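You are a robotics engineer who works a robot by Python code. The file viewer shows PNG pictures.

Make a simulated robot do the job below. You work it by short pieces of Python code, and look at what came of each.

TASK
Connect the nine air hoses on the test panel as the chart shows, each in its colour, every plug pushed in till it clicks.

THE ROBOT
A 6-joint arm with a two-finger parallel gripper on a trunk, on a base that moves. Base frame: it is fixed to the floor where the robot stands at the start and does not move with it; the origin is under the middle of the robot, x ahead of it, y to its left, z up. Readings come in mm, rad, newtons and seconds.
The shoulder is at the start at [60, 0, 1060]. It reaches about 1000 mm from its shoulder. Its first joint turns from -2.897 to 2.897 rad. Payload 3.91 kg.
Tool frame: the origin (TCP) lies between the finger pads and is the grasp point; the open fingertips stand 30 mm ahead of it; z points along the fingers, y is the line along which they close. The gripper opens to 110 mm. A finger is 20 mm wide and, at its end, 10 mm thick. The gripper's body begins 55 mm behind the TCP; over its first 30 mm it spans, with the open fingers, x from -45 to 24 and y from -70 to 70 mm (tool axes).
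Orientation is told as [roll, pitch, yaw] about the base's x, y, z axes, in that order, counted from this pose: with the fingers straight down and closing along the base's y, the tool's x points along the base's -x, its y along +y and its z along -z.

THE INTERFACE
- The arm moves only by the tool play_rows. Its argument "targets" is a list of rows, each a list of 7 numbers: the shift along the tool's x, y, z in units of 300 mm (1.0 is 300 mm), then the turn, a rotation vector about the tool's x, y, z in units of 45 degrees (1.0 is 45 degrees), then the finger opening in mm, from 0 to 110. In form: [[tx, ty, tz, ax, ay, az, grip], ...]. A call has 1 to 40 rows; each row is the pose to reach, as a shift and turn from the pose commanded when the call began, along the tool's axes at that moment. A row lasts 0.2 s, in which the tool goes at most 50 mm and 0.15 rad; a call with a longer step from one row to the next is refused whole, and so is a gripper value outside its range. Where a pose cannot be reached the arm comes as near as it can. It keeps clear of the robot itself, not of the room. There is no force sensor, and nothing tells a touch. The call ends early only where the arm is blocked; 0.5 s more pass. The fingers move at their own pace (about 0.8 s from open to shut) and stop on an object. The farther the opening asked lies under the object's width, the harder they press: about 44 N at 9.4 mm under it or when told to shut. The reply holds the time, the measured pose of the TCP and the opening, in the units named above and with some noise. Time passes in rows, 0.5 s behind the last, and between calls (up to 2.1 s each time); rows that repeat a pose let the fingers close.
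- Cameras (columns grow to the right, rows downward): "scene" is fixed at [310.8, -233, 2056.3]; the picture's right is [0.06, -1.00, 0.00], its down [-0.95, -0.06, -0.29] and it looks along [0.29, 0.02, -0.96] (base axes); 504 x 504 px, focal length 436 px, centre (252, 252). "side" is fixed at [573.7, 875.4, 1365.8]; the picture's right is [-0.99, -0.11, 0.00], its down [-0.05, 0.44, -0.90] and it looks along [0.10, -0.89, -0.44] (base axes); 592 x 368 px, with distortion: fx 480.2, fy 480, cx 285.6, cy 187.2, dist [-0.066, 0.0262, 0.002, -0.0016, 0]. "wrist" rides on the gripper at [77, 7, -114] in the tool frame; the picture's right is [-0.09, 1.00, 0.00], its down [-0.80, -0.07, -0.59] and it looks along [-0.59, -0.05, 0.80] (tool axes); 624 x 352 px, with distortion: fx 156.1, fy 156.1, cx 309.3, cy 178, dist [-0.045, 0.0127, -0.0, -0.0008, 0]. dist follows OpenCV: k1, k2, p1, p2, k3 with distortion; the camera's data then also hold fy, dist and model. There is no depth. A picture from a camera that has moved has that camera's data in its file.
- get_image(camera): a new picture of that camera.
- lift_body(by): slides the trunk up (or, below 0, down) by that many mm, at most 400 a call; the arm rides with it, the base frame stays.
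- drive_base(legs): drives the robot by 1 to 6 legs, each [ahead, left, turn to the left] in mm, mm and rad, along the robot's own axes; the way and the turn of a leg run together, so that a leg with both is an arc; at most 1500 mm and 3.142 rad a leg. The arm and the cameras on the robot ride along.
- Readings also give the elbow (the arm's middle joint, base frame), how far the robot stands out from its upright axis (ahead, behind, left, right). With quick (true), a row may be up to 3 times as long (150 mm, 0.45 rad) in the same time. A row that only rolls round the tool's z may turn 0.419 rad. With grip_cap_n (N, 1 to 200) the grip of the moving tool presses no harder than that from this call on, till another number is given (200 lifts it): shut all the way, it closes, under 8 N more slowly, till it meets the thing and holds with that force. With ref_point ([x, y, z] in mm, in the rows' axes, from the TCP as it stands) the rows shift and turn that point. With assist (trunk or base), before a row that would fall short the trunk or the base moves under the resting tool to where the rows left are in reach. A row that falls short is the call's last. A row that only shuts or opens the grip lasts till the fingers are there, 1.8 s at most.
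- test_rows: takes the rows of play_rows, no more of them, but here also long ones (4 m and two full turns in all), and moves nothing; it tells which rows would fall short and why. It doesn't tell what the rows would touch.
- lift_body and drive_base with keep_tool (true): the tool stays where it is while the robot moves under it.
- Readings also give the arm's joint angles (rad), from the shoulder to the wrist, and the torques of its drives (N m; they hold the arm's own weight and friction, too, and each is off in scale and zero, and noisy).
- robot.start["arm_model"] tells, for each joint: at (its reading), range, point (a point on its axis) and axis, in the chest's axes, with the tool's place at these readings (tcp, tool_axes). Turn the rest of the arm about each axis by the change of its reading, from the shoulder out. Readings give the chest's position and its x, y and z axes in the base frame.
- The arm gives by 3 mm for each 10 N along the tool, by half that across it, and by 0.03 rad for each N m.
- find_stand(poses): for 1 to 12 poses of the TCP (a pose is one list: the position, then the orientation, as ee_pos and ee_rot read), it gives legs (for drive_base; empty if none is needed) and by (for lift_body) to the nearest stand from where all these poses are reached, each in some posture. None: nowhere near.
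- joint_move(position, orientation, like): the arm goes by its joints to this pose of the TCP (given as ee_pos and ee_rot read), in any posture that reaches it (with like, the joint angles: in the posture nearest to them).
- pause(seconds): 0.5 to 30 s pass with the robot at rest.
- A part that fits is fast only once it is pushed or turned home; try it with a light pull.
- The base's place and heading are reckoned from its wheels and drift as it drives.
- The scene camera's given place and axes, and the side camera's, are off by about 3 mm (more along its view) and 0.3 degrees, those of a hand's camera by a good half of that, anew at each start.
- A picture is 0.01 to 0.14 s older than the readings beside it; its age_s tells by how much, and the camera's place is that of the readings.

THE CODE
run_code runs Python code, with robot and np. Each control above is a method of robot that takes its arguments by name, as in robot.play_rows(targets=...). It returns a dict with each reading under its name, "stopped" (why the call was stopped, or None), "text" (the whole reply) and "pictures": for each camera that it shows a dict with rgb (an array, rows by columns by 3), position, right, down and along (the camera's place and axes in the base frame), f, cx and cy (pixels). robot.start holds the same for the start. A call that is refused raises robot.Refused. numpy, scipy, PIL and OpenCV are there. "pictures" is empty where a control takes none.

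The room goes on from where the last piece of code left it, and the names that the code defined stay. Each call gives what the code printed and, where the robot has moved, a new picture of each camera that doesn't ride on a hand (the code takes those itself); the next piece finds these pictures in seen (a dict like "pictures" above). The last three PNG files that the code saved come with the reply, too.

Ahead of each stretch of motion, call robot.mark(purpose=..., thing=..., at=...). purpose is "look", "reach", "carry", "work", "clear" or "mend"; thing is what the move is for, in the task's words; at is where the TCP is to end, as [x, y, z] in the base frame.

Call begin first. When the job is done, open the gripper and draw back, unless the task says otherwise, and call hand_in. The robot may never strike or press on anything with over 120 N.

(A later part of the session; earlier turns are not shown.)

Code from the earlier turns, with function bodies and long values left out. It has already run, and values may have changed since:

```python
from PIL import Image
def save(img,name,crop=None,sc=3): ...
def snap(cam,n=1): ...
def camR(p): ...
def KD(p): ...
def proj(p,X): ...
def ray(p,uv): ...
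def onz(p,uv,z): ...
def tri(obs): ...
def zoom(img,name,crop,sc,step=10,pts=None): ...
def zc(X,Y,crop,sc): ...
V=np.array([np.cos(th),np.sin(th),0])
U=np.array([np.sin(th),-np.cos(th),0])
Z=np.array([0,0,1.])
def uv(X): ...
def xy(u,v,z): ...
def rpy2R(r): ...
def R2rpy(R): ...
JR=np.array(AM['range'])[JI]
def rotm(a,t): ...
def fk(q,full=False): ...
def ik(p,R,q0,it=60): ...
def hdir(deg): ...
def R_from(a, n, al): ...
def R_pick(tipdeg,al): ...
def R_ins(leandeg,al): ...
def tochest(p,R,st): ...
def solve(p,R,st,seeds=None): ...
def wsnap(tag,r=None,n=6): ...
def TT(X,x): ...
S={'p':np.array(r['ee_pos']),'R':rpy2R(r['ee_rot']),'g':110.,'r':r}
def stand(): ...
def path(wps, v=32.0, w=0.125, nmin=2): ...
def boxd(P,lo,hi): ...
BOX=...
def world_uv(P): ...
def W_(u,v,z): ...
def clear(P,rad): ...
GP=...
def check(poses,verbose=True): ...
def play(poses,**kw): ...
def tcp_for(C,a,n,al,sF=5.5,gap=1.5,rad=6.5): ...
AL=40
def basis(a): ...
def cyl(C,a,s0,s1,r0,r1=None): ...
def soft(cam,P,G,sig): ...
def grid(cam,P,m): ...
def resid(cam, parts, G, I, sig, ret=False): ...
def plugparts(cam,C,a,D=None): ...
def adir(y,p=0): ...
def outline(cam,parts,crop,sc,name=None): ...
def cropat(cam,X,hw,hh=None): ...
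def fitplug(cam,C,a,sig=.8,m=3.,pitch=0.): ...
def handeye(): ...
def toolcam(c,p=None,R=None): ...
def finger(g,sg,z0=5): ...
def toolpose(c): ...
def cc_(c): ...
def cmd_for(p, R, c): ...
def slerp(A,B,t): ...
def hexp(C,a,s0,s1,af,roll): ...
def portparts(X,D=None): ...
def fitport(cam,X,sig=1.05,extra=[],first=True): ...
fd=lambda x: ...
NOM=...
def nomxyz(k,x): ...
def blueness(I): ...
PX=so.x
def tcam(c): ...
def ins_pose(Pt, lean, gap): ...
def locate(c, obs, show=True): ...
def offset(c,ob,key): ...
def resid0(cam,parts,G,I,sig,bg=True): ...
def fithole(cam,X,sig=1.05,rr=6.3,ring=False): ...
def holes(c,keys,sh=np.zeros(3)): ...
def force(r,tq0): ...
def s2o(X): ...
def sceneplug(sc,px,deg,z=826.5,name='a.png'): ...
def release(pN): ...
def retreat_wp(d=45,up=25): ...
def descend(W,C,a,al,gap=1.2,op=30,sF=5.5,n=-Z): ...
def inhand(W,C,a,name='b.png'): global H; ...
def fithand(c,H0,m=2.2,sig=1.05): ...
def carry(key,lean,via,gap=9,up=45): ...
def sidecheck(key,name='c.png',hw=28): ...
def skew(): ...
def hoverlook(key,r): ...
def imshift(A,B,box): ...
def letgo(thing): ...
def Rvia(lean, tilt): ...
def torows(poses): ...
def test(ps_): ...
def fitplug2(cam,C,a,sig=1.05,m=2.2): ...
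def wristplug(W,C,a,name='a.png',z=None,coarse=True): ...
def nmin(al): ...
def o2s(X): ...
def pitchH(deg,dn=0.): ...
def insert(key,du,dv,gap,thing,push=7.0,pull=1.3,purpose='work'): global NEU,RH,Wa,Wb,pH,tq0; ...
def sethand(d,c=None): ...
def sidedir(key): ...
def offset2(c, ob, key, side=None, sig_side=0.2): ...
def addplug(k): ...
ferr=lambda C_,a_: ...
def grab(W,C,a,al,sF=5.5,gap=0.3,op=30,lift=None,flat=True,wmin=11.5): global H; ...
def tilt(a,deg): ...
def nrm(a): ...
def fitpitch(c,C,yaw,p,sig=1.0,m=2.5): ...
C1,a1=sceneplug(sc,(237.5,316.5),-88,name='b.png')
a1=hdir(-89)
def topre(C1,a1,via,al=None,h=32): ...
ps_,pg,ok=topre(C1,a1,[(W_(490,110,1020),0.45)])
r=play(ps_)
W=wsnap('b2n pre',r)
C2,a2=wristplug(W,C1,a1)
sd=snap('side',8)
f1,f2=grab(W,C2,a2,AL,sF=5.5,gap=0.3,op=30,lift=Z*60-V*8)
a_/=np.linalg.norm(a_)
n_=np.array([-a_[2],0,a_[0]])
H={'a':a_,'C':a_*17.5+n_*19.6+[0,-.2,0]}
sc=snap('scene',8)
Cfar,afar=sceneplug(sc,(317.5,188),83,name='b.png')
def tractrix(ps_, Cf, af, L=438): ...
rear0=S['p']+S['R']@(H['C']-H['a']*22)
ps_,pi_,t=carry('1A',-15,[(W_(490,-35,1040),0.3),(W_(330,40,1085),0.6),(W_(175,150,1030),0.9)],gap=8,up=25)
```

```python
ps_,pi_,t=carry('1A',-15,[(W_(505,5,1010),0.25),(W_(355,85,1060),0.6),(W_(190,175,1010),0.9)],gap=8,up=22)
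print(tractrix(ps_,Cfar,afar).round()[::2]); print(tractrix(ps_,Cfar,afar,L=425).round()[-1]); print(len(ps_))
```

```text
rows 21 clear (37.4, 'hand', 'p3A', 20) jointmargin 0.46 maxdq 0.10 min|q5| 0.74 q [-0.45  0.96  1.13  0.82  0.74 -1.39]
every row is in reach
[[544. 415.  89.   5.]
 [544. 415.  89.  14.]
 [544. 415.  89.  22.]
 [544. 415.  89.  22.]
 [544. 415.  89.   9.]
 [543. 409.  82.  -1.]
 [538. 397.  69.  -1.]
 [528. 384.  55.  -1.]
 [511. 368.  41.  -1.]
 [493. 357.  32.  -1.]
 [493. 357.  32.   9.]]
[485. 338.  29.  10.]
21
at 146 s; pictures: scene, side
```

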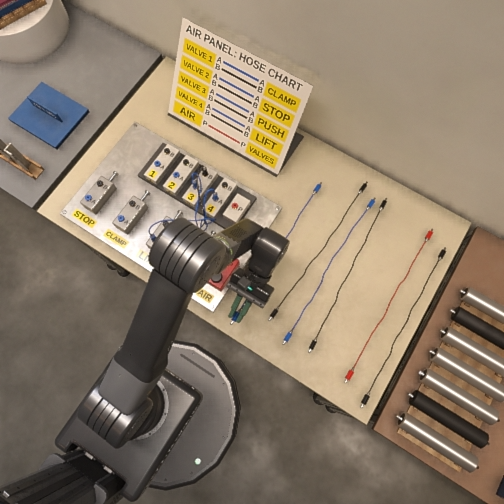

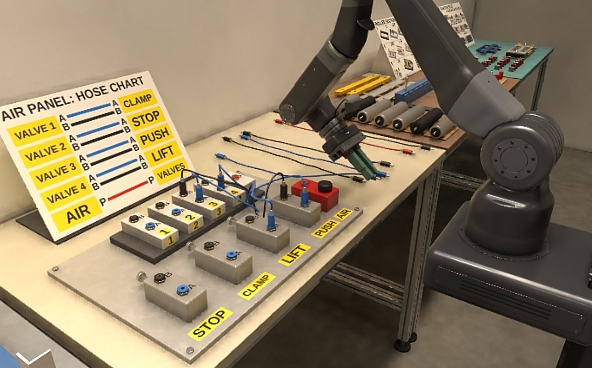

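```python
ps_,pi_,t=carry('1A',-15,[(W_(505,-5,1015),0.25),(W_(355,80,1062),0.6),(W_(190,175,1005),0.9)],gap=8,up=22)
assert 'every row' in t
robot.mark(purpose='carry',thing='blue hose plug to VALVE 1 port A',at=pi_.round().tolist())
r=play(ps_); W,sd=hoverlook('1A',r); sc=snap('scene',8); zoom(sc['rgb'],'a.png',(140,130,330,260),7);
```

```text
rows 22 clear (37.4, 'hand', 'p3A', 21) jointmargin 0.46 maxdq 0.09 min|q5| 0.74 q [-0.45  0.96  1.13  0.82  0.74 -1.39]
every row is in reach
t 150.3 stop None err [ 0.64 -0.47 -0.46] mrad [ 0.  3. -2.] grip 14.1 chest z 1059.7
Traceback (most recent call last):
  File "code97", line 4, in <module>
    r=play(ps_); W,sd=hoverlook('1A',r); sc=snap('scene',8); zoom(sc['rgb'],'a.png',(140,130,330,260),7);
                      ~~~~~~~~~^^^^^^^^
  File "code35", line 9, in hoverlook
    im=zoom(W['rgb'],None,(210,40,410,195),6,pts=proj(cc_(W),[nomxyz(k,PX) for k in NOM]))
  File "code2", line 46, in zoom
    cv2.drawMarker(im,c,(0,255,0),cv2.MARKER_CROSS,9,1)
    ~~~~~~~~~~~~~~^^^^^^^^^^^^^^^^^^^^^^^^^^^^^^^^^^^^^
cv2.error: OpenCV(4.12.0) :-1: error: (-5:Bad argument) in function 'drawMarker'
> Overload resolution failed:
>  - Can't parse 'position'. Sequence item with index 0 has a wrong type
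>  - Can't parse 'position'. Sequence item with index 0 has a wrong type
at 150 s; pictures: scene, side
```

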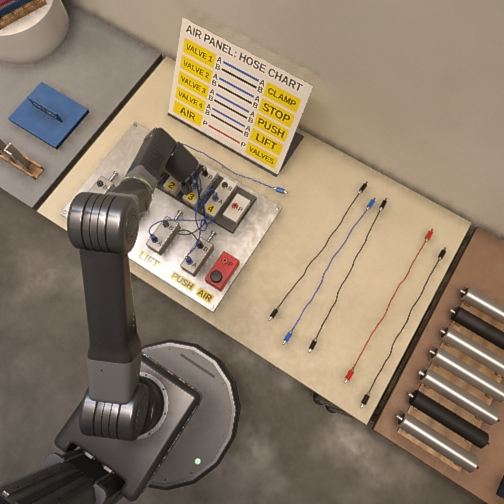

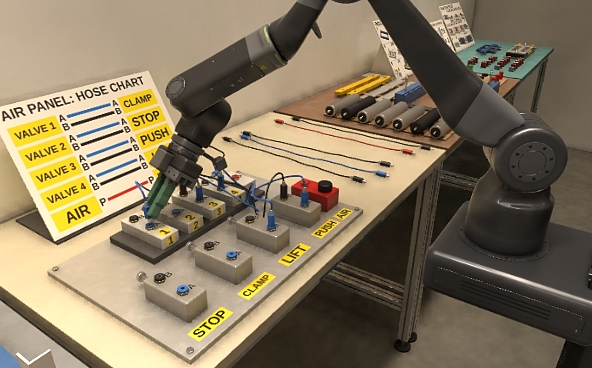

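```python
def hoverlook(key,r):
    W=wsnap(key+' hover',r); c=cc_(W)
    pts=[proj(c,nomxyz(k,PX))[0] for k in NOM if (nomxyz(k,PX)-c['position'])@c['along']>20]; pts=[p for p in pts if 0<p[0]<624 and 0<p[1]<352]
    im=zoom(W['rgb'],None,(210,40,410,195),6,pts=pts)
    im2=outline(tcam(W),plugparts(tcam(W),H['C'],H['a']),(285,118,335,195),12)
    Image.fromarray(np.hstack([im[:924],im2[:924]])).save('b.png')
    return W,sidecheck(key)
W,sd=hoverlook('1A',S['r']); sc=snap('scene',8); zoom(sc['rgb'],'a.png',(140,130,330,260),7);
```

```text
at 150 s; pictures: b.png, c.png, a.png
```

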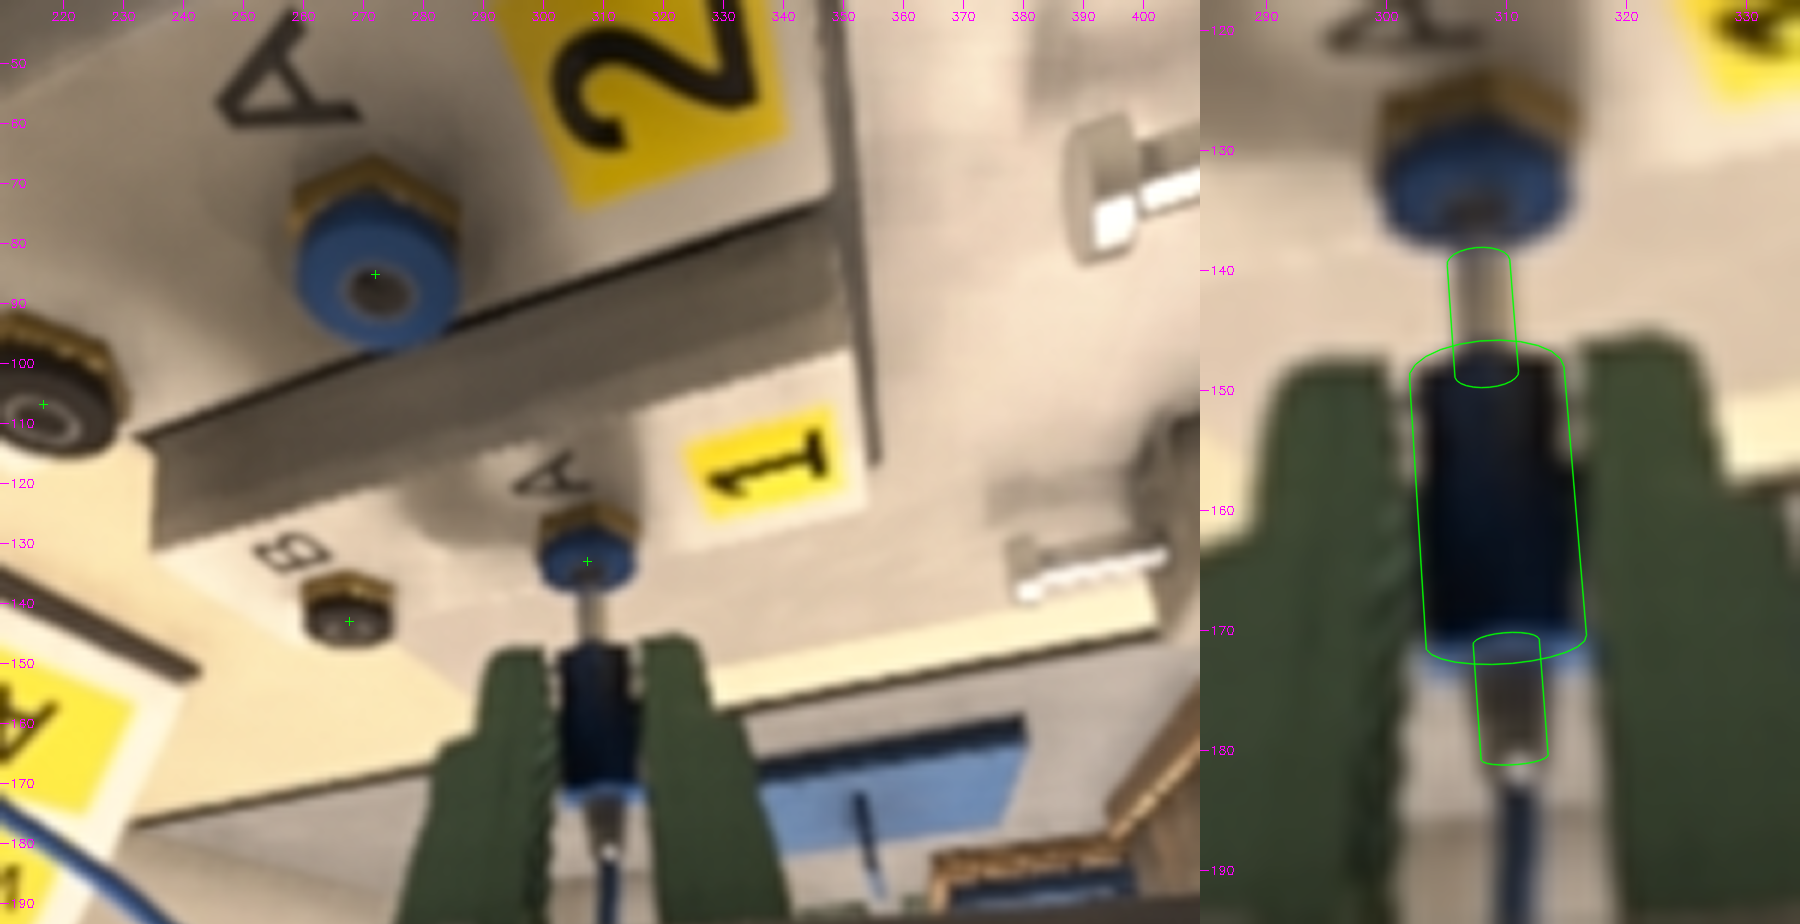

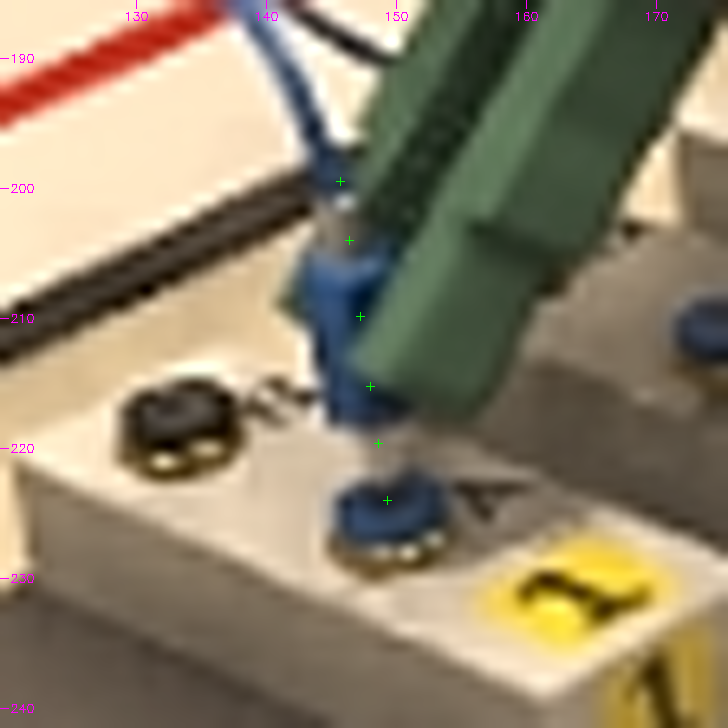

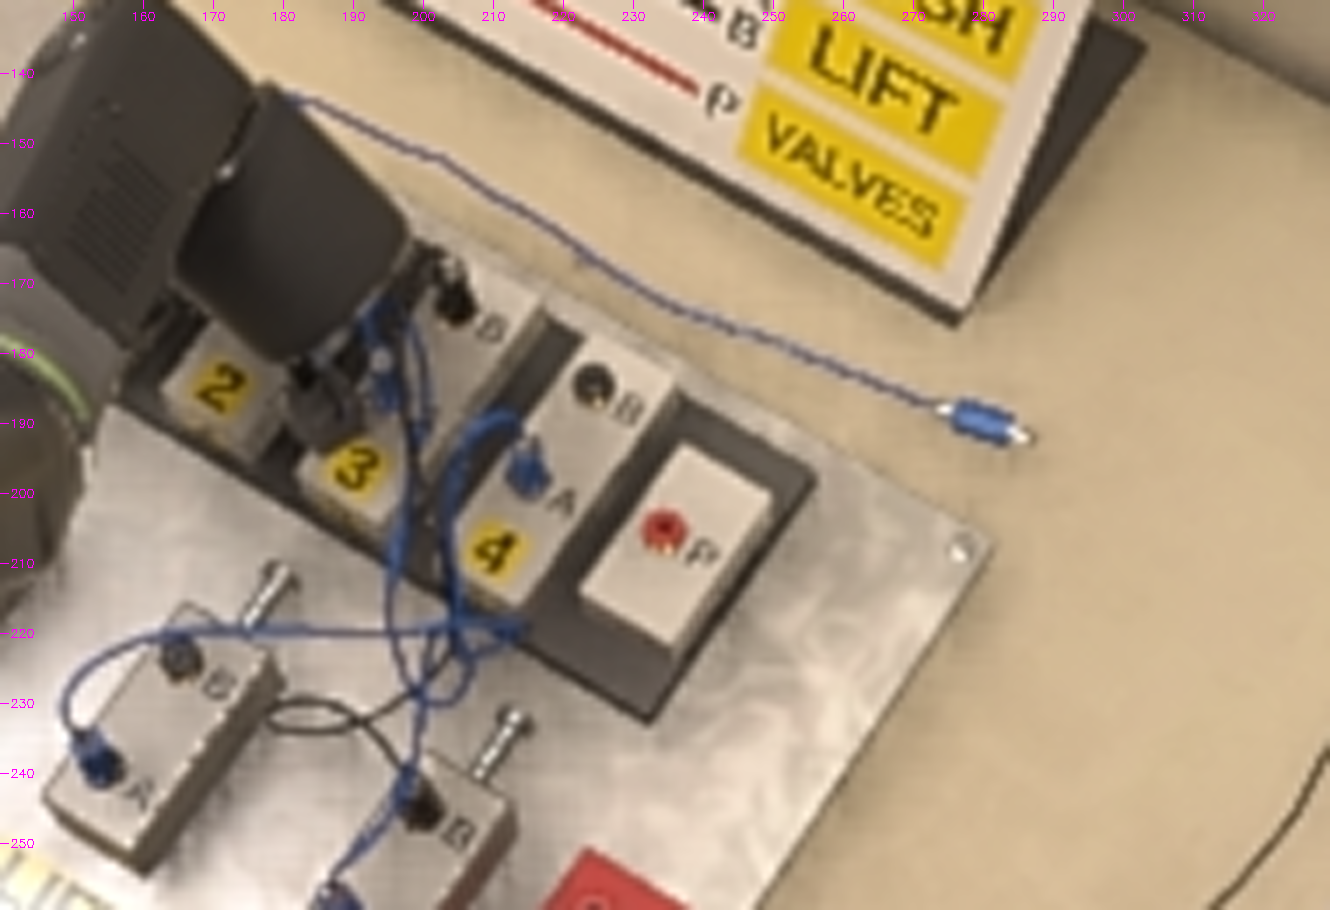

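```python
H['C']=H['C']-H['a']*0.6
ob={'1A':((307.6,135.3),.3),'2A':((272.7,88.3),.25),'2B':((216.5,110.0),.4),'1B':((267.7,144.2),.4)}
d=offset2(W,ob,'1A'); d=offset2(W,ob,'1A',side=0.55,sig_side=.25)
```

```text
x [-0.14  0.45  2.56  0.98 -0.49  1.45  0.  ] res [ 0.2 -0.4 -0.7  0.1  0.7 -1.2  0.5  1.8] 0.0
port - tip: u -0.57 v -0.13 z -5.87  side px -0.20
x [-0.38  0.3   2.87  1.3  -0.91  1.13  0.94] res [ 0.5 -0.3 -0.7 -0.1  0.3 -1.1  0.6  2. ] -0.7
port - tip: u 0.49 v -0.58 z -5.21  side px 0.38
at 150 s; pictures: none, as the robot has not moved
```

```python
ok=insert('1A',0.3,-0.5,5.3,'blue hose plug in VALVE 1 port A',pull=1.8); print(ok)
```

```text
t 151.3 stop None err [-0.08 -1.35  0.74] mrad [ 2.  1. -5.] grip 14.1 chest z 1059.8
entering 4.7 N give 1.2
t 152.0 stop None err [ 1.12 -2.05  5.54] mrad [ 6. -5. -3.] grip 14.1 chest z 1060.3
push 18.2 N give 6.0 [1.19, -22.3, -0.01, -3.82, -1.09, -0.27, -0.02]
t 152.6 stop None err [ 1.32 -1.95 -2.26] mrad [ 4.  0. -1.] grip 14.1 chest z 1059.3
pull 0.5 N give -1.8 [0.57, -35.61, 0.0, -7.86, -0.43, 0.15, -0.04] port shift px (0.0, -0.12, 0.99)
True
at 153 s; pictures: scene, side, a.png, c.png
```

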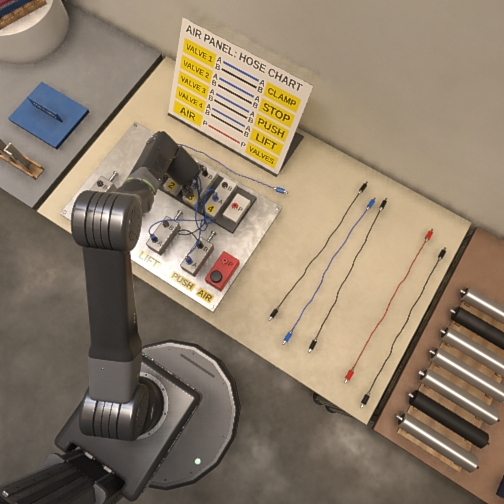

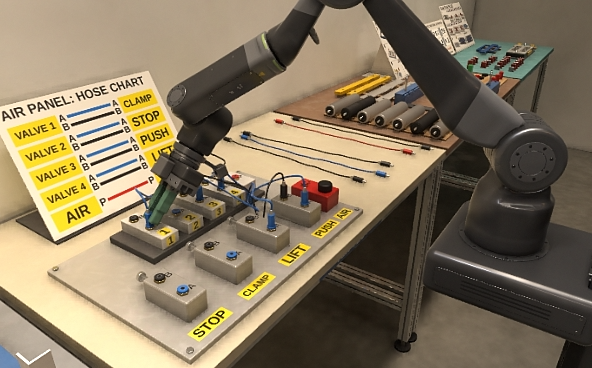

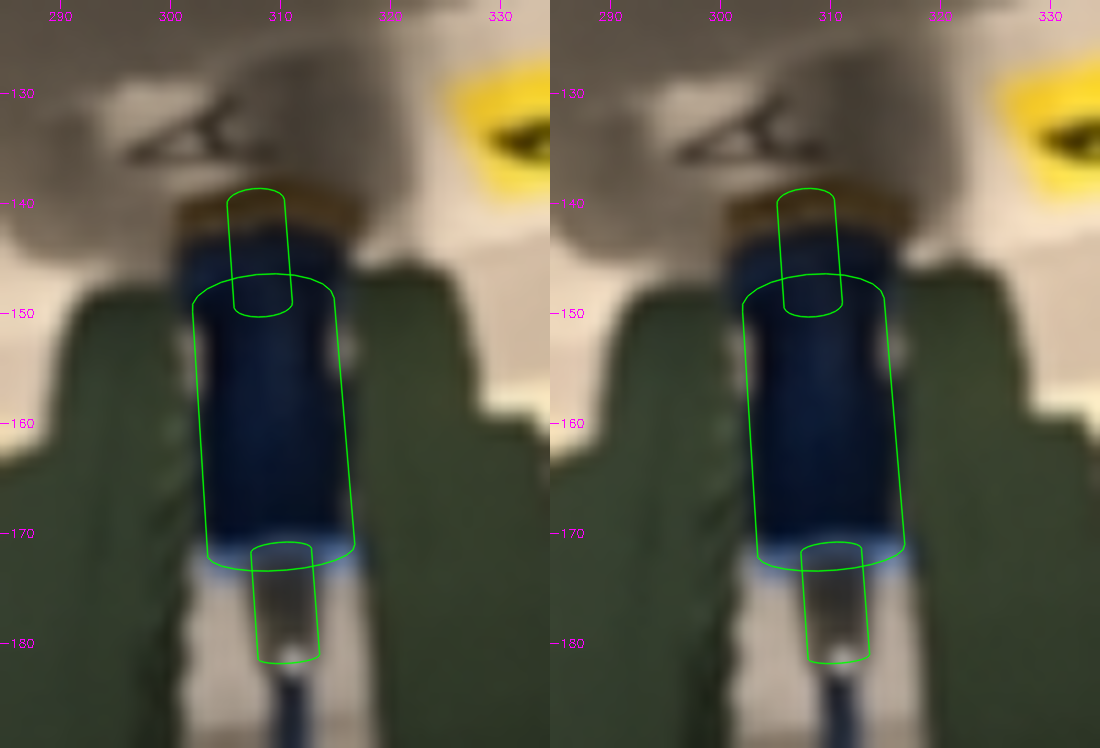

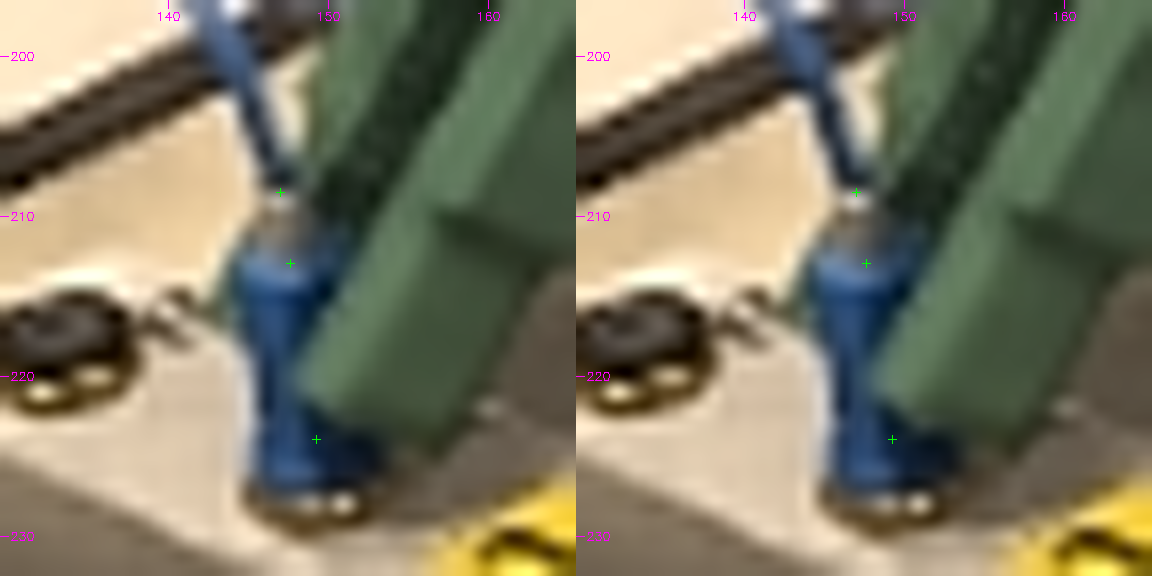

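```python
addplug('1A')
sc=snap('scene',8); C1,a1=sceneplug(sc,(280,189.5),15,name='b.png'); print(world_uv(C1))
print(world_uv(s2o(onz(sc,(250,199.5),872))), world_uv(s2o(onz(sc,(237.3,193),872))),world_uv(s2o(onz(sc,(276.5,176),822))))
for al in(40,46,50,54):
    pg,Rg=tcp_for(C1,a1,-Z,al,gap=0.3); print(al,clear(GP@Rg.T+pg,0))
    Pq=np.array([[x,y,z] for x in(-24,24) for y in np.linspace(-70,70,29) for z in np.linspace(-55,-100,10)]); print('   dense70',clear(Pq@Rg.T+pg,0))
ps_,pg,ok=topre(C1,a1,[(W_(290,250,1045),0.5)],al=50)
```

```text
scene plug uv [451.69 345.65 826.5 ] dir 12.4 e 12.2
[[449.36 349.01 824.5 ]]
[[400.72 255.04 870.  ]] [[357.45 252.53 870.  ]] [[415.71 385.65 820.  ]]
40 (np.float64(8.528883089630622), 'chart')
   dense70 (np.float64(2.641300537760686), 'chart')
46 (np.float64(11.567269825534945), 'chart')
   dense70 (np.float64(5.679687273665156), 'chart')
50 (np.float64(13.349927234580798), 'chart')
   dense70 (np.float64(7.4623446827109605), 'chart')
54 (np.float64(14.92796535246157), 'chart')
   dense70 (np.float64(9.040382800591729), 'chart')
rows 18 clear (21.5, 'arm', 'p3B', 17) jointmargin 0.67 maxdq 0.17 min|q5| 0.74 q [-0.29  1.32  0.74 -0.74  1.25 -1.18]
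every row is in reach
at 153 s; pictures: scene, side, b.png
```

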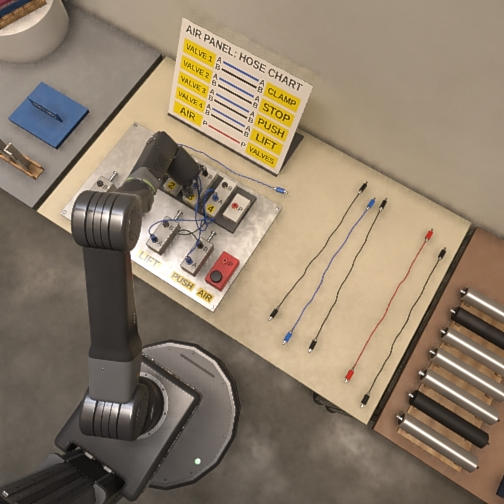

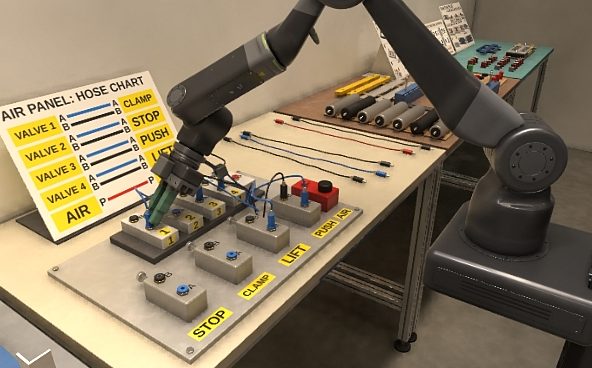

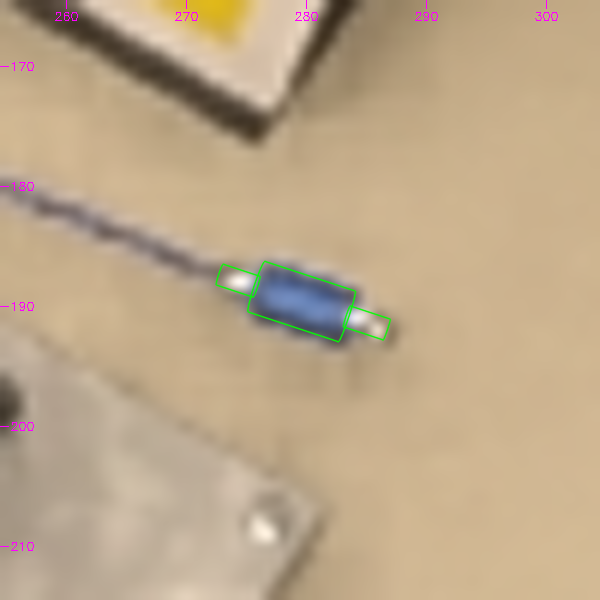

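```python
def armpts(p,R,q0):
    st=stand(); q,ok=ik(*tochest(p,R,st),q0); _,_,ps,ax=fk(q,True); Rz=rotm(Z,st[1]); ps=ps@Rz.T+st[0]; ax=ax@Rz.T
    wc=ps[4]; j=wc+ax[4]*((ps[3]-wc)@ax[4])
    A=np.array([j+(ps[3]-j)*t for t in np.linspace(0,1,6)]+[j+(wc-j)*t for t in(.5,1,1.3)]+[p-R[:,2]*d for d in(140,170)])
    return q,A
q0=np.array([-0.29,1.32,0.74,-0.74,1.25,-1.18])
for al in(50,55,60):
  for dy in(0,5):
    a=hdir(12.4+dy); pg,Rg=tcp_for(C1,a,-Z,al,gap=0.3); q,A=armpts(pg,Rg,q0)
    print(al,dy,'hand',clear(Pq@Rg.T+pg,0),'arm',clear(A,55))
    if al==50 and dy==0: print(world_uv(A).round())
```

```text
50 0 hand (np.float64(7.268860451249585), 'chart') arm (np.float64(-5.122616558895295), 'p3B')
[[ 268.  283.  966.]
 [ 279.  243.  991.]
 [ 291.  202. 1016.]
 [ 303.  162. 1041.]
 [ 314.  121. 1066.]
 [ 326.   81. 1091.]
 [ 287.  301.  986.]
 [ 307.  318. 1005.]
 [ 319.  329. 1016.]
 [ 348.  327.  955.]
 [ 329.  323.  978.]]
50 5 hand (np.float64(10.458225123626551), 'pblock') arm (np.float64(-8.630242948092288), 'p3B')
55 0 hand (np.float64(9.219287055720006), 'chart') arm (np.float64(13.655518097773054), 'p3B')
55 5 hand (np.float64(14.120206613574338), 'pblock') arm (np.float64(10.55965734491059), 'p3B')
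60 0 hand (np.float64(10.836524431590474), 'chart') arm (np.float64(32.79948359893247), 'p3B')
60 5 hand (np.float64(16.369261152815618), 'chart') arm (np.float64(30.078127753230746), 'p3B')
at 153 s; pictures: none, as the robot has not moved
```

```python
GP0=GP.copy()
GP=np.vstack([GP0,[[x,y,z] for x in(-24,0,24) for y in np.linspace(-68,68,15) for z in (-55,-66,-78,-90,-100)],[[x,y,z] for x in(35,50,62) for y in(-4,20) for z in(-100,-115,-130)]])
AL2=56; a1=hdir(16.4)
ps_,pg,ok=topre(C1,a1,[(W_(290,240,1050),0.5)],al=AL2,h=36)
Hs=H; a_=np.array([np.sin(np.radians(AL2)),0,np.cos(np.radians(AL2))]); pg_,Rg_=tcp_for(C1,a1,-Z,AL2,sF=3.5,gap=.3); H={'a':a_,'C':Rg_.T@(C1-pg_)}
for lean in(-20,-30,-40,-50,-130,-150):
    p,R=ins_pose(nomxyz('CA',PX),lean,-11); q,A=armpts(p,R,np.array([-0.6,0.8,1.4,0.8,0.8,-1.4]) if lean>-60 else np.array([-0.6,0.8,1.4,-1.2,0.8,1.4]))
    B=dict(BOX); BOX['cyl1']=([106,-22,0],[154,76,870]); print(lean,'hand',clear(GP@R.T+p,0),'arm',clear(A,55),q.round(2)); BOX.update(B)
H=Hs
```

```text
rows 18 clear (36.6, 'hand', 'chart', 17) jointmargin 0.71 maxdq 0.17 min|q5| 0.74 q [-0.27  1.27  0.79 -0.65  1.17 -1.29]
every row is in reach
-20 hand (np.float64(3.469248663035259), 'pLA') arm (np.float64(12.879166485485996), 'pLA') [-0.4   0.82  1.82  1.93  0.7  -2.57]
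-30 hand (np.float64(1.6551241165090005), 'pLA') arm (np.float64(27.347362072988886), 'pLA') [-0.42  0.82  1.9   2.25  0.66 -2.75]
-40 hand (np.float64(0.0), 'pLA') arm (np.float64(43.16661088509055), 'pLA') [-0.47  0.83  1.98  2.6   0.68 -2.94]
-50 hand (np.float64(13.319490233716717), 'pLA') arm (np.float64(60.08934330262355), 'pLA') [-0.54  0.84  2.05  2.96  0.73 -3.09]
-130 hand (np.float64(33.79368733668184), 'cyl0') arm (np.float64(76.38443903175664), 'cyl0') [-1.16  1.02  1.6  -1.02  1.2   2.6 ]
-150 hand (np.float64(33.79368733668184), 'cyl0') arm (np.float64(56.31625183420391), 'cyl0') [-1.13  1.1   1.35 -0.75  1.45  2.59]
at 153 s; pictures: scene, side
```

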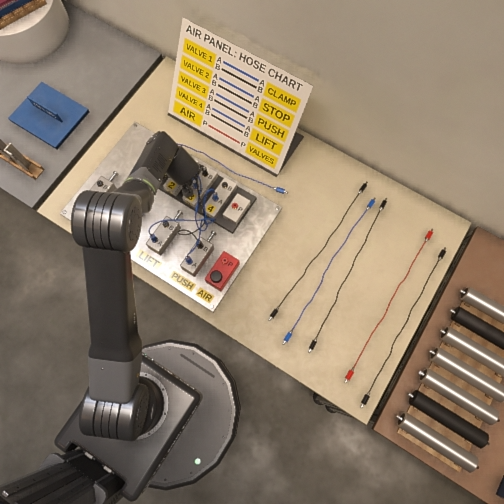

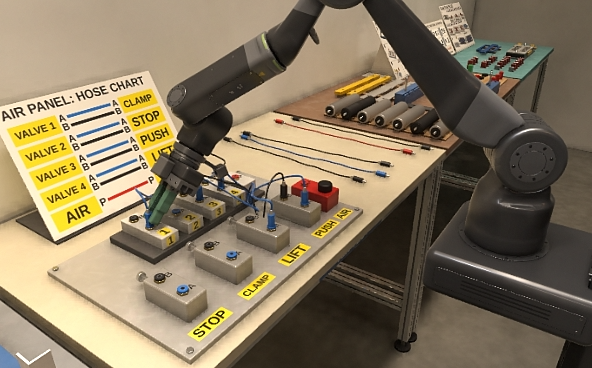

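```python
print(JR)
AL2=53; a1=hdir(15.4)
letgo('blue hose plug in VALVE 1 port A')
ps_,pg,ok=topre(C1,a1,[(W_(290,235,1055),0.5)],al=AL2,h=36); assert ok
robot.mark(purpose='reach',thing='second plug of the blue hose from VALVE 1 A',at=pg.round().tolist())
r=play(ps_); W=wsnap('b2f pre',r); C2,a2=wristplug(W,C1,hdir(12.4))
sd=snap('side',8); zoom(sd['rgb'],'c.png',(120,90,320,250),6); zoom(W['rgb'],'b.png',(60,0,560,352),3,step=20);
```

```text
[[-2.86  2.86]
 [-1.47  2.06]
 [ 0.03  2.65]
 [-2.86  2.86]
 [-2.01  2.01]
 [-3.    3.  ]]
t 153.3 stop None err [ 0.02 -1.05 -1.26] mrad [ 2.  2. -5.] grip 32.1 chest z 1059.5
rows 18 clear (33.8, 'arm', 'p3B', 17) jointmargin 0.70 maxdq 0.17 min|q5| 0.74 q [-0.28  1.28  0.79 -0.71  1.19 -1.24]
every row is in reach
t 157.3 stop None err [ 0.23 -0.98 -1.78] mrad [-4.  3.  2.] grip 31.5 chest z 1059.8
wrist plug [453.08 348.53 824.4 ] moved [-2.21 -3.04  0.  ] dir 14.9 (was 12.4) e 11.9
cam-cmd [-0.52 -2.57  0.01] ee-cmd [ 0.23 -0.98 -1.78]
at 157 s; pictures: scene, side, a.png, c.png, b.png
```

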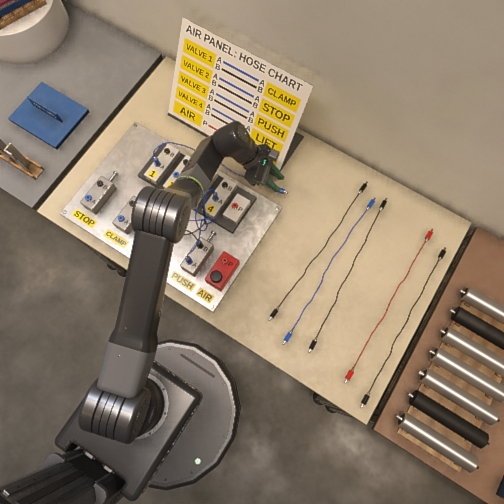

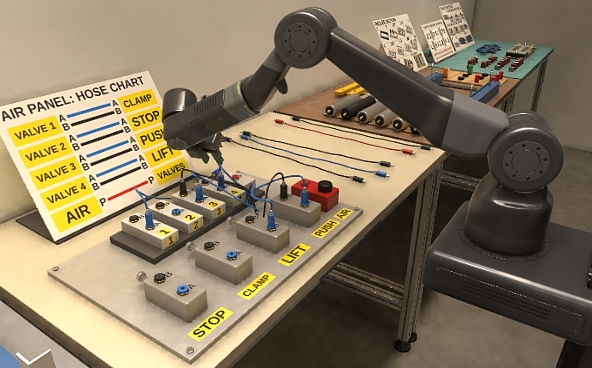

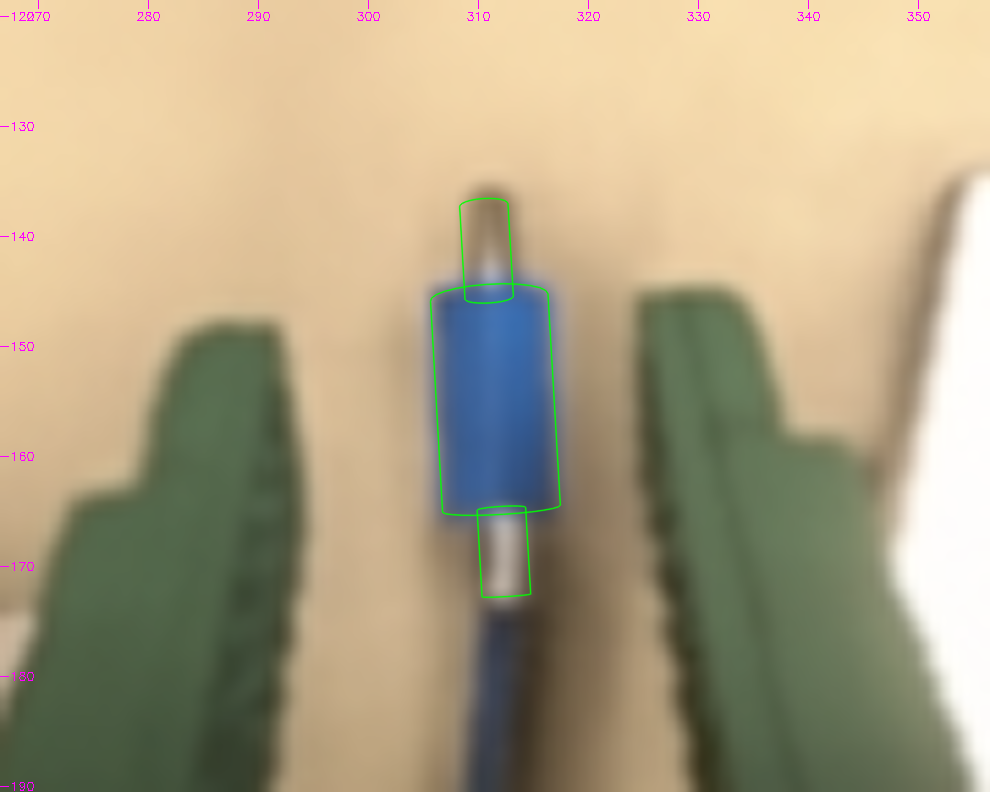

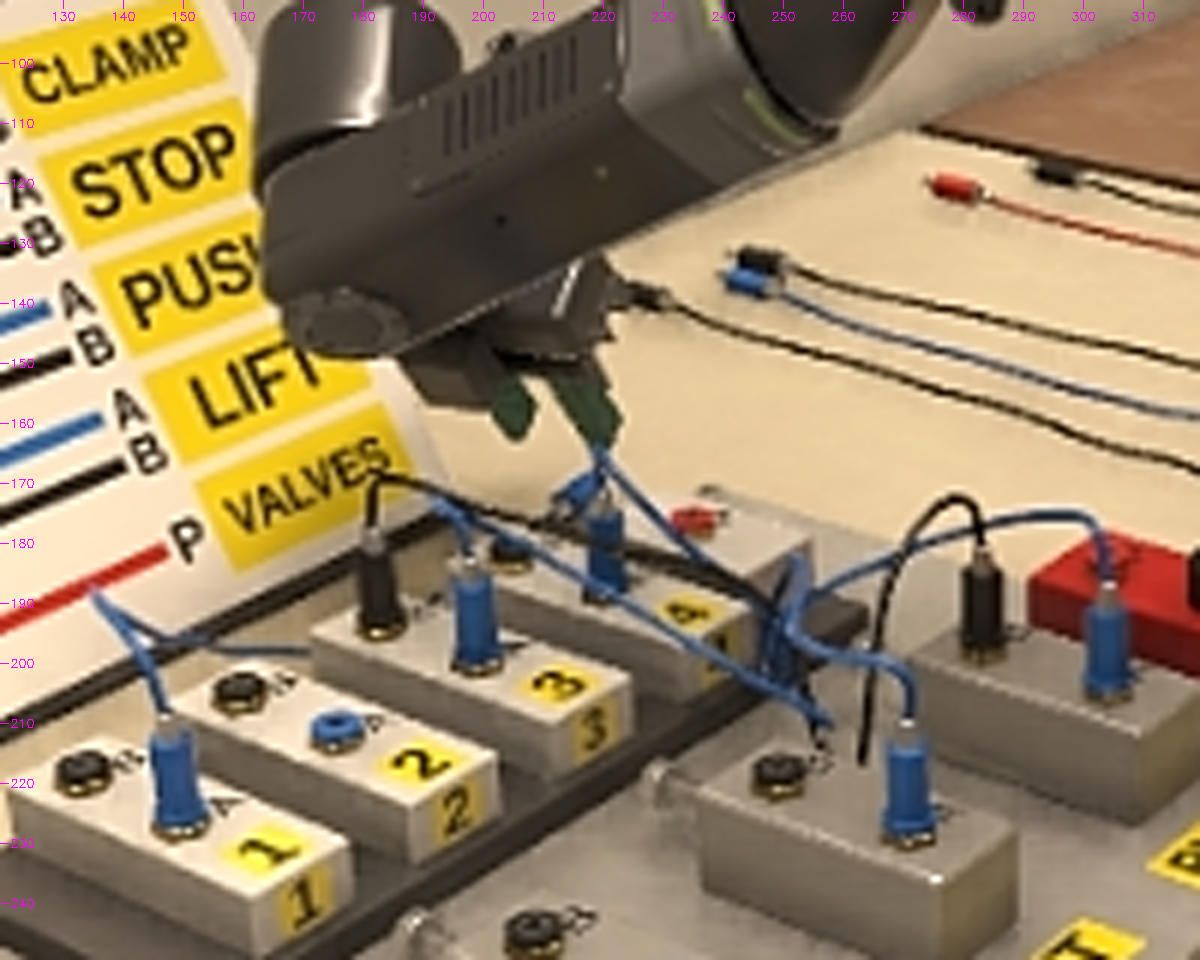

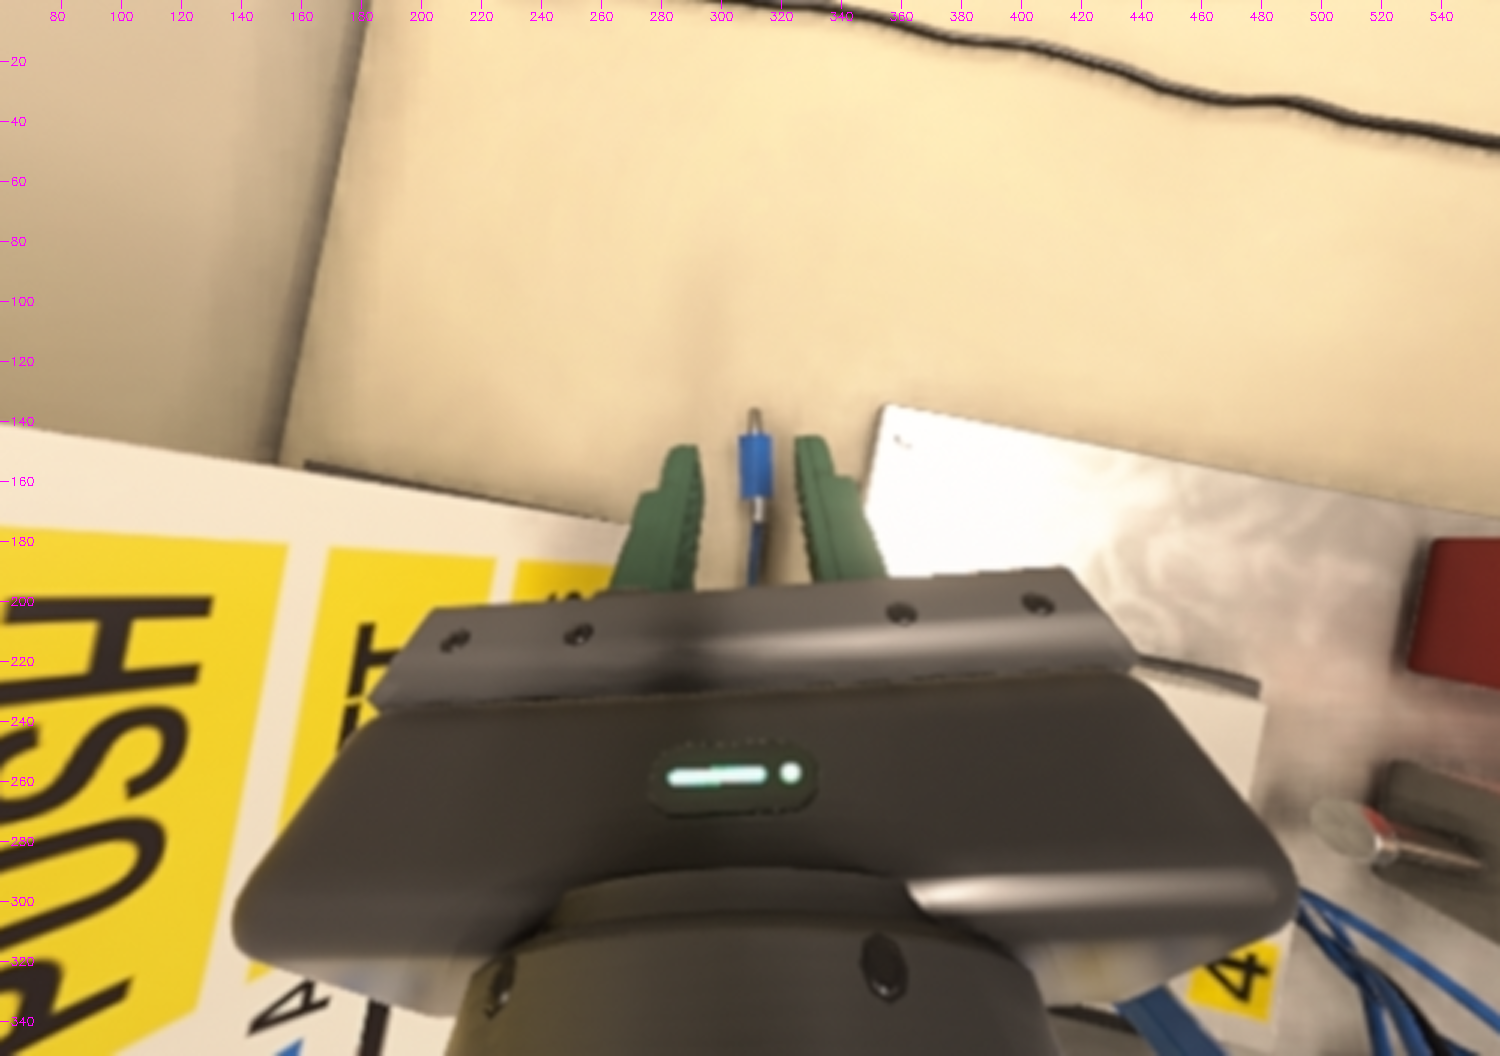

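```python
c=cc_(W)
def onu(c,px,u0):
    p0=c['position']; p1=onz(c,px,826.); q0,q1=world_uv(p0)[0],world_uv(p1)[0]; t=(u0-q0[0])/(q1[0]-q0[0]); return q0+(q1-q0)*t
print('cam',world_uv(c['position']))
print('chart foot',world_uv(onz(c,(161.5,153.5),824)),world_uv(onz(c,(260,172.5),824)),'panel corner',world_uv(onz(c,(355,134.5),831.5)))
E=[W_(u,383+0.509*s,826+0.861*s) for u in (417,) for s in range(0,200,20)]
zoom(W['rgb'],'a.png',(0,100,330,260),5,step=20,pts=proj(c,np.array(E)))
a2=hdir(16); pg,Rg=tcp_for(C2,a2,-Z,AL2,sF=4,gap=.3); q,A=armpts(pg,Rg,q0); print(clear(GP@Rg.T+pg,0),clear(A,55))
```

```text
cam [[ 423.84  335.2  1021.81]]
chart foot [[416.95 554.56 822.  ]] [[418.42 410.44 822.  ]] panel corner [[487.56 300.72 829.5 ]]
(np.float64(14.215956171552591), 'pblock') (np.float64(4.008596168523383), 'p3B')
at 157 s; pictures: a.png
```

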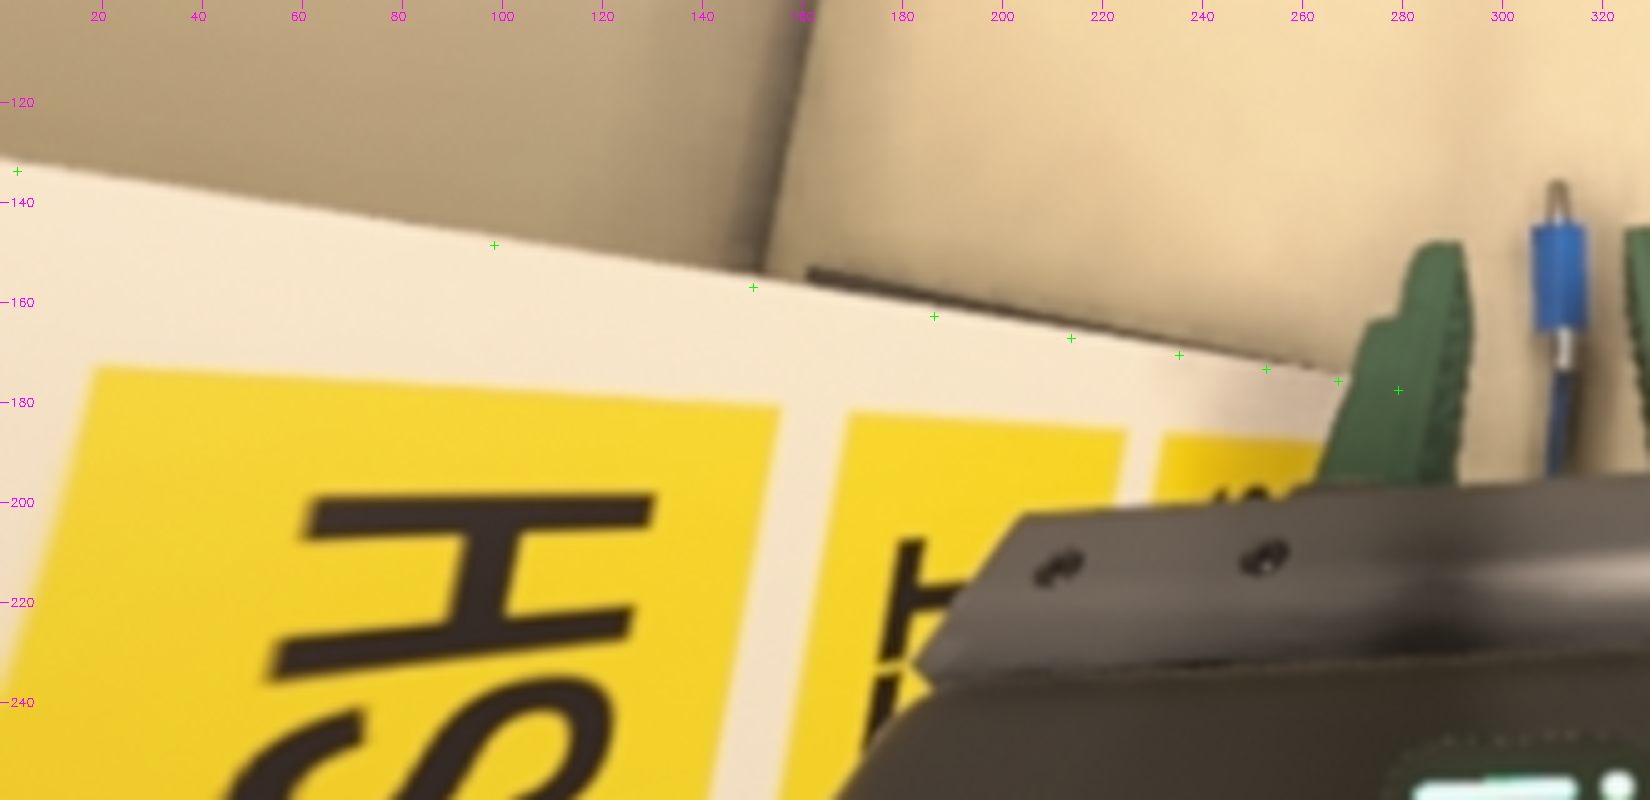

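```python
f1,f2=grab(W,C2,a2,AL2,sF=4.0,gap=0.3,op=28,lift=Z*75-V*12-U*5)
H0={k:v.copy() for k,v in H.items()}; sethand((f1+f2)/2); print(world_uv(S['p']))
```

```text
rows 3 clear (3.9, 'arm', 'p3B', 2) jointmargin 0.73 maxdq 0.03 min|q5| 1.13 q [-0.27  1.33  0.79 -0.72  1.13 -1.22]
t 158.5 stop None err [ 0.84 -0.28  0.51] mrad [ 1.  1. -1.] grip 27.9 chest z 1059.8
t 159.0 stop None err [ 1.04 -0.38  0.61] mrad [-2.  3.  1.] grip 13.9 chest z 1059.8
n raw 24.0 min 22.7 s 14.1 [0.12, -42.26, 0.0, -9.39, -1.18, 0.22, -0.03]
t 160.4 stop None err [ 0.34 -0.95 -1.39] mrad [-1.  4.  0.] grip 13.9 chest z 1059.8
tip fit closed (array([-0.3 ,  1.22]), np.float64(11.716425081974874)) lifted (array([-0.14,  1.25]), np.float64(10.57411826397742))
tip y -0.42 rear y -0.15 skew -0.4 deg {'a': array([ 0.8 , -0.01,  0.6 ]), 'C': array([-2.16, -0.3 , 28.36])}
[[432.01 331.95 923.8 ]]
at 160 s; pictures: scene, side, a.png
```

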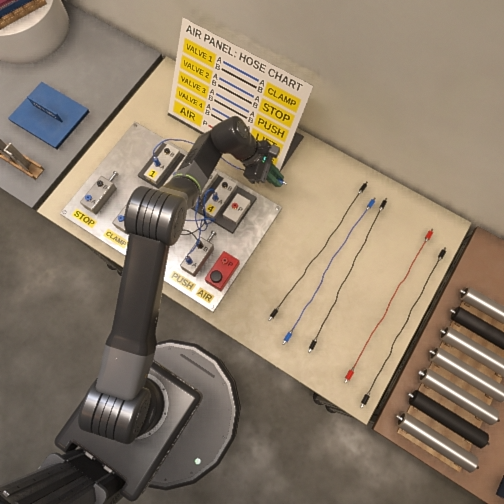

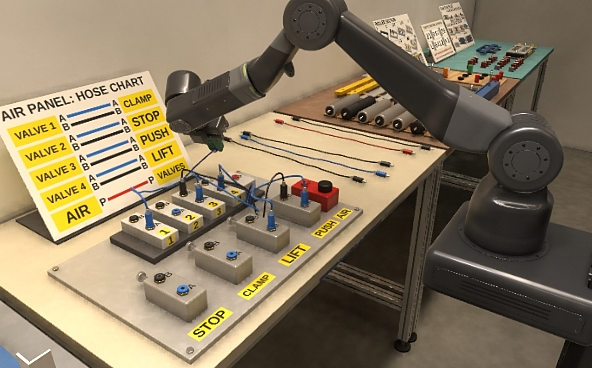

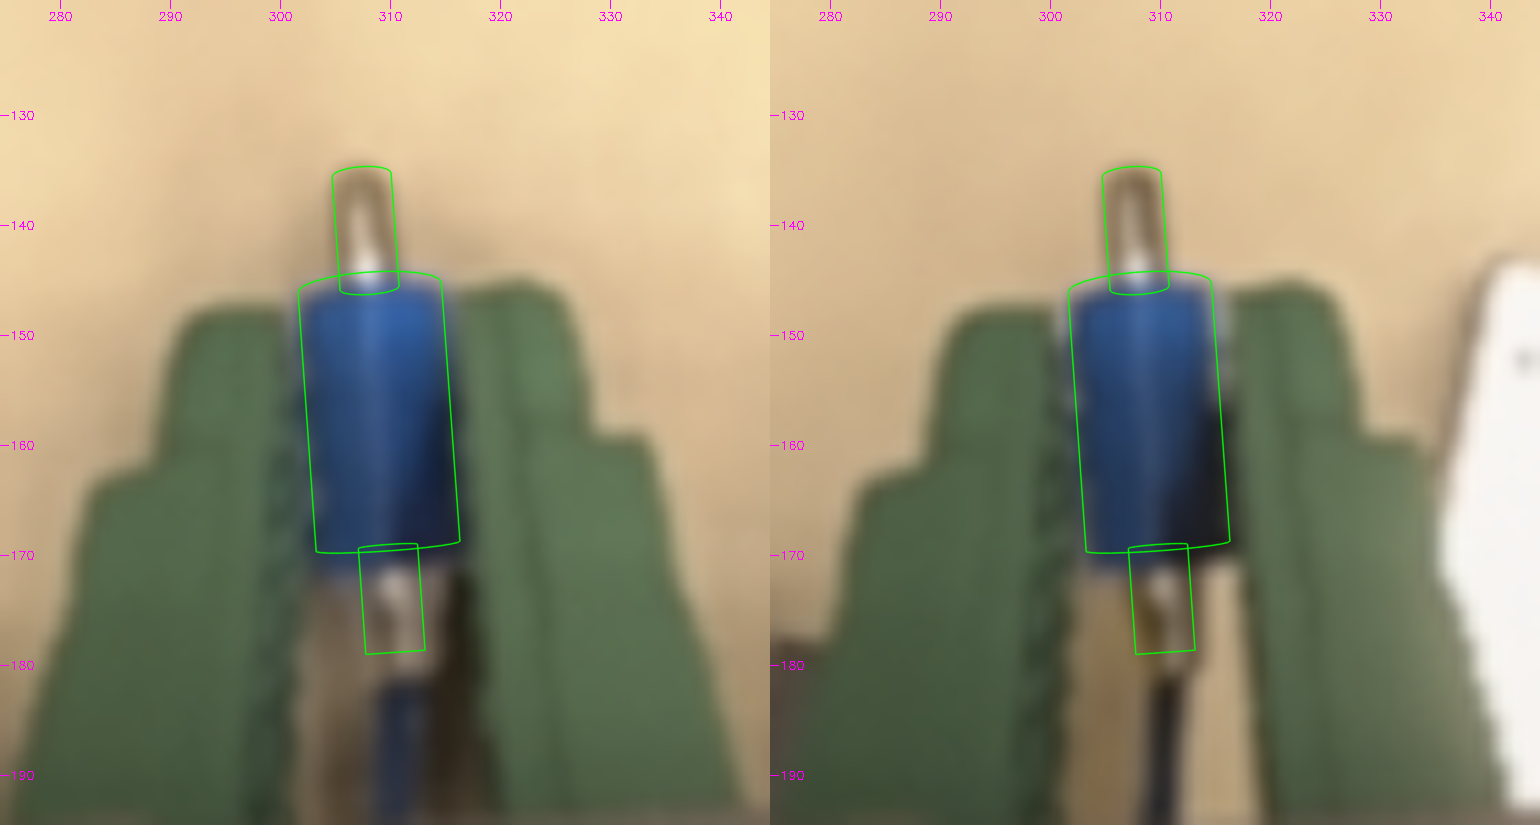

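```python
H['C']=H['C']-H['a']*0.7
ps_,pi_,t=carry('CA',-18,[(W_(415,305,1055),0.12),(W_(360,232,1180),0.4),(W_(250,110,1160),0.72),(W_(150,20,1020),0.95)],gap=8,up=35)
top=W_(105,200,938)
print([int(np.linalg.norm(p+R@(H['C']-H['a']*22)-top)) for p,R,g in ps_])
p,R=ins_pose(nomxyz('CA',PX),-18,-11); print(clear(GP@R.T+p,0))
```

```text
rows 26 clear (24.1, 'hand', 'pLA', 25) jointmargin 0.50 maxdq 0.23 min|q5| 0.58 q [-0.44  0.75  1.78  1.75  0.64 -2.35]
every row is in reach
[344, 338, 334, 330, 329, 329, 331, 333, 335, 328, 312, 298, 285, 275, 266, 257, 244, 230, 216, 205, 197, 194, 198, 200, 198, 199]
(np.float64(9.23193514417839), 'pLA')
at 160 s; pictures: scene, side
```

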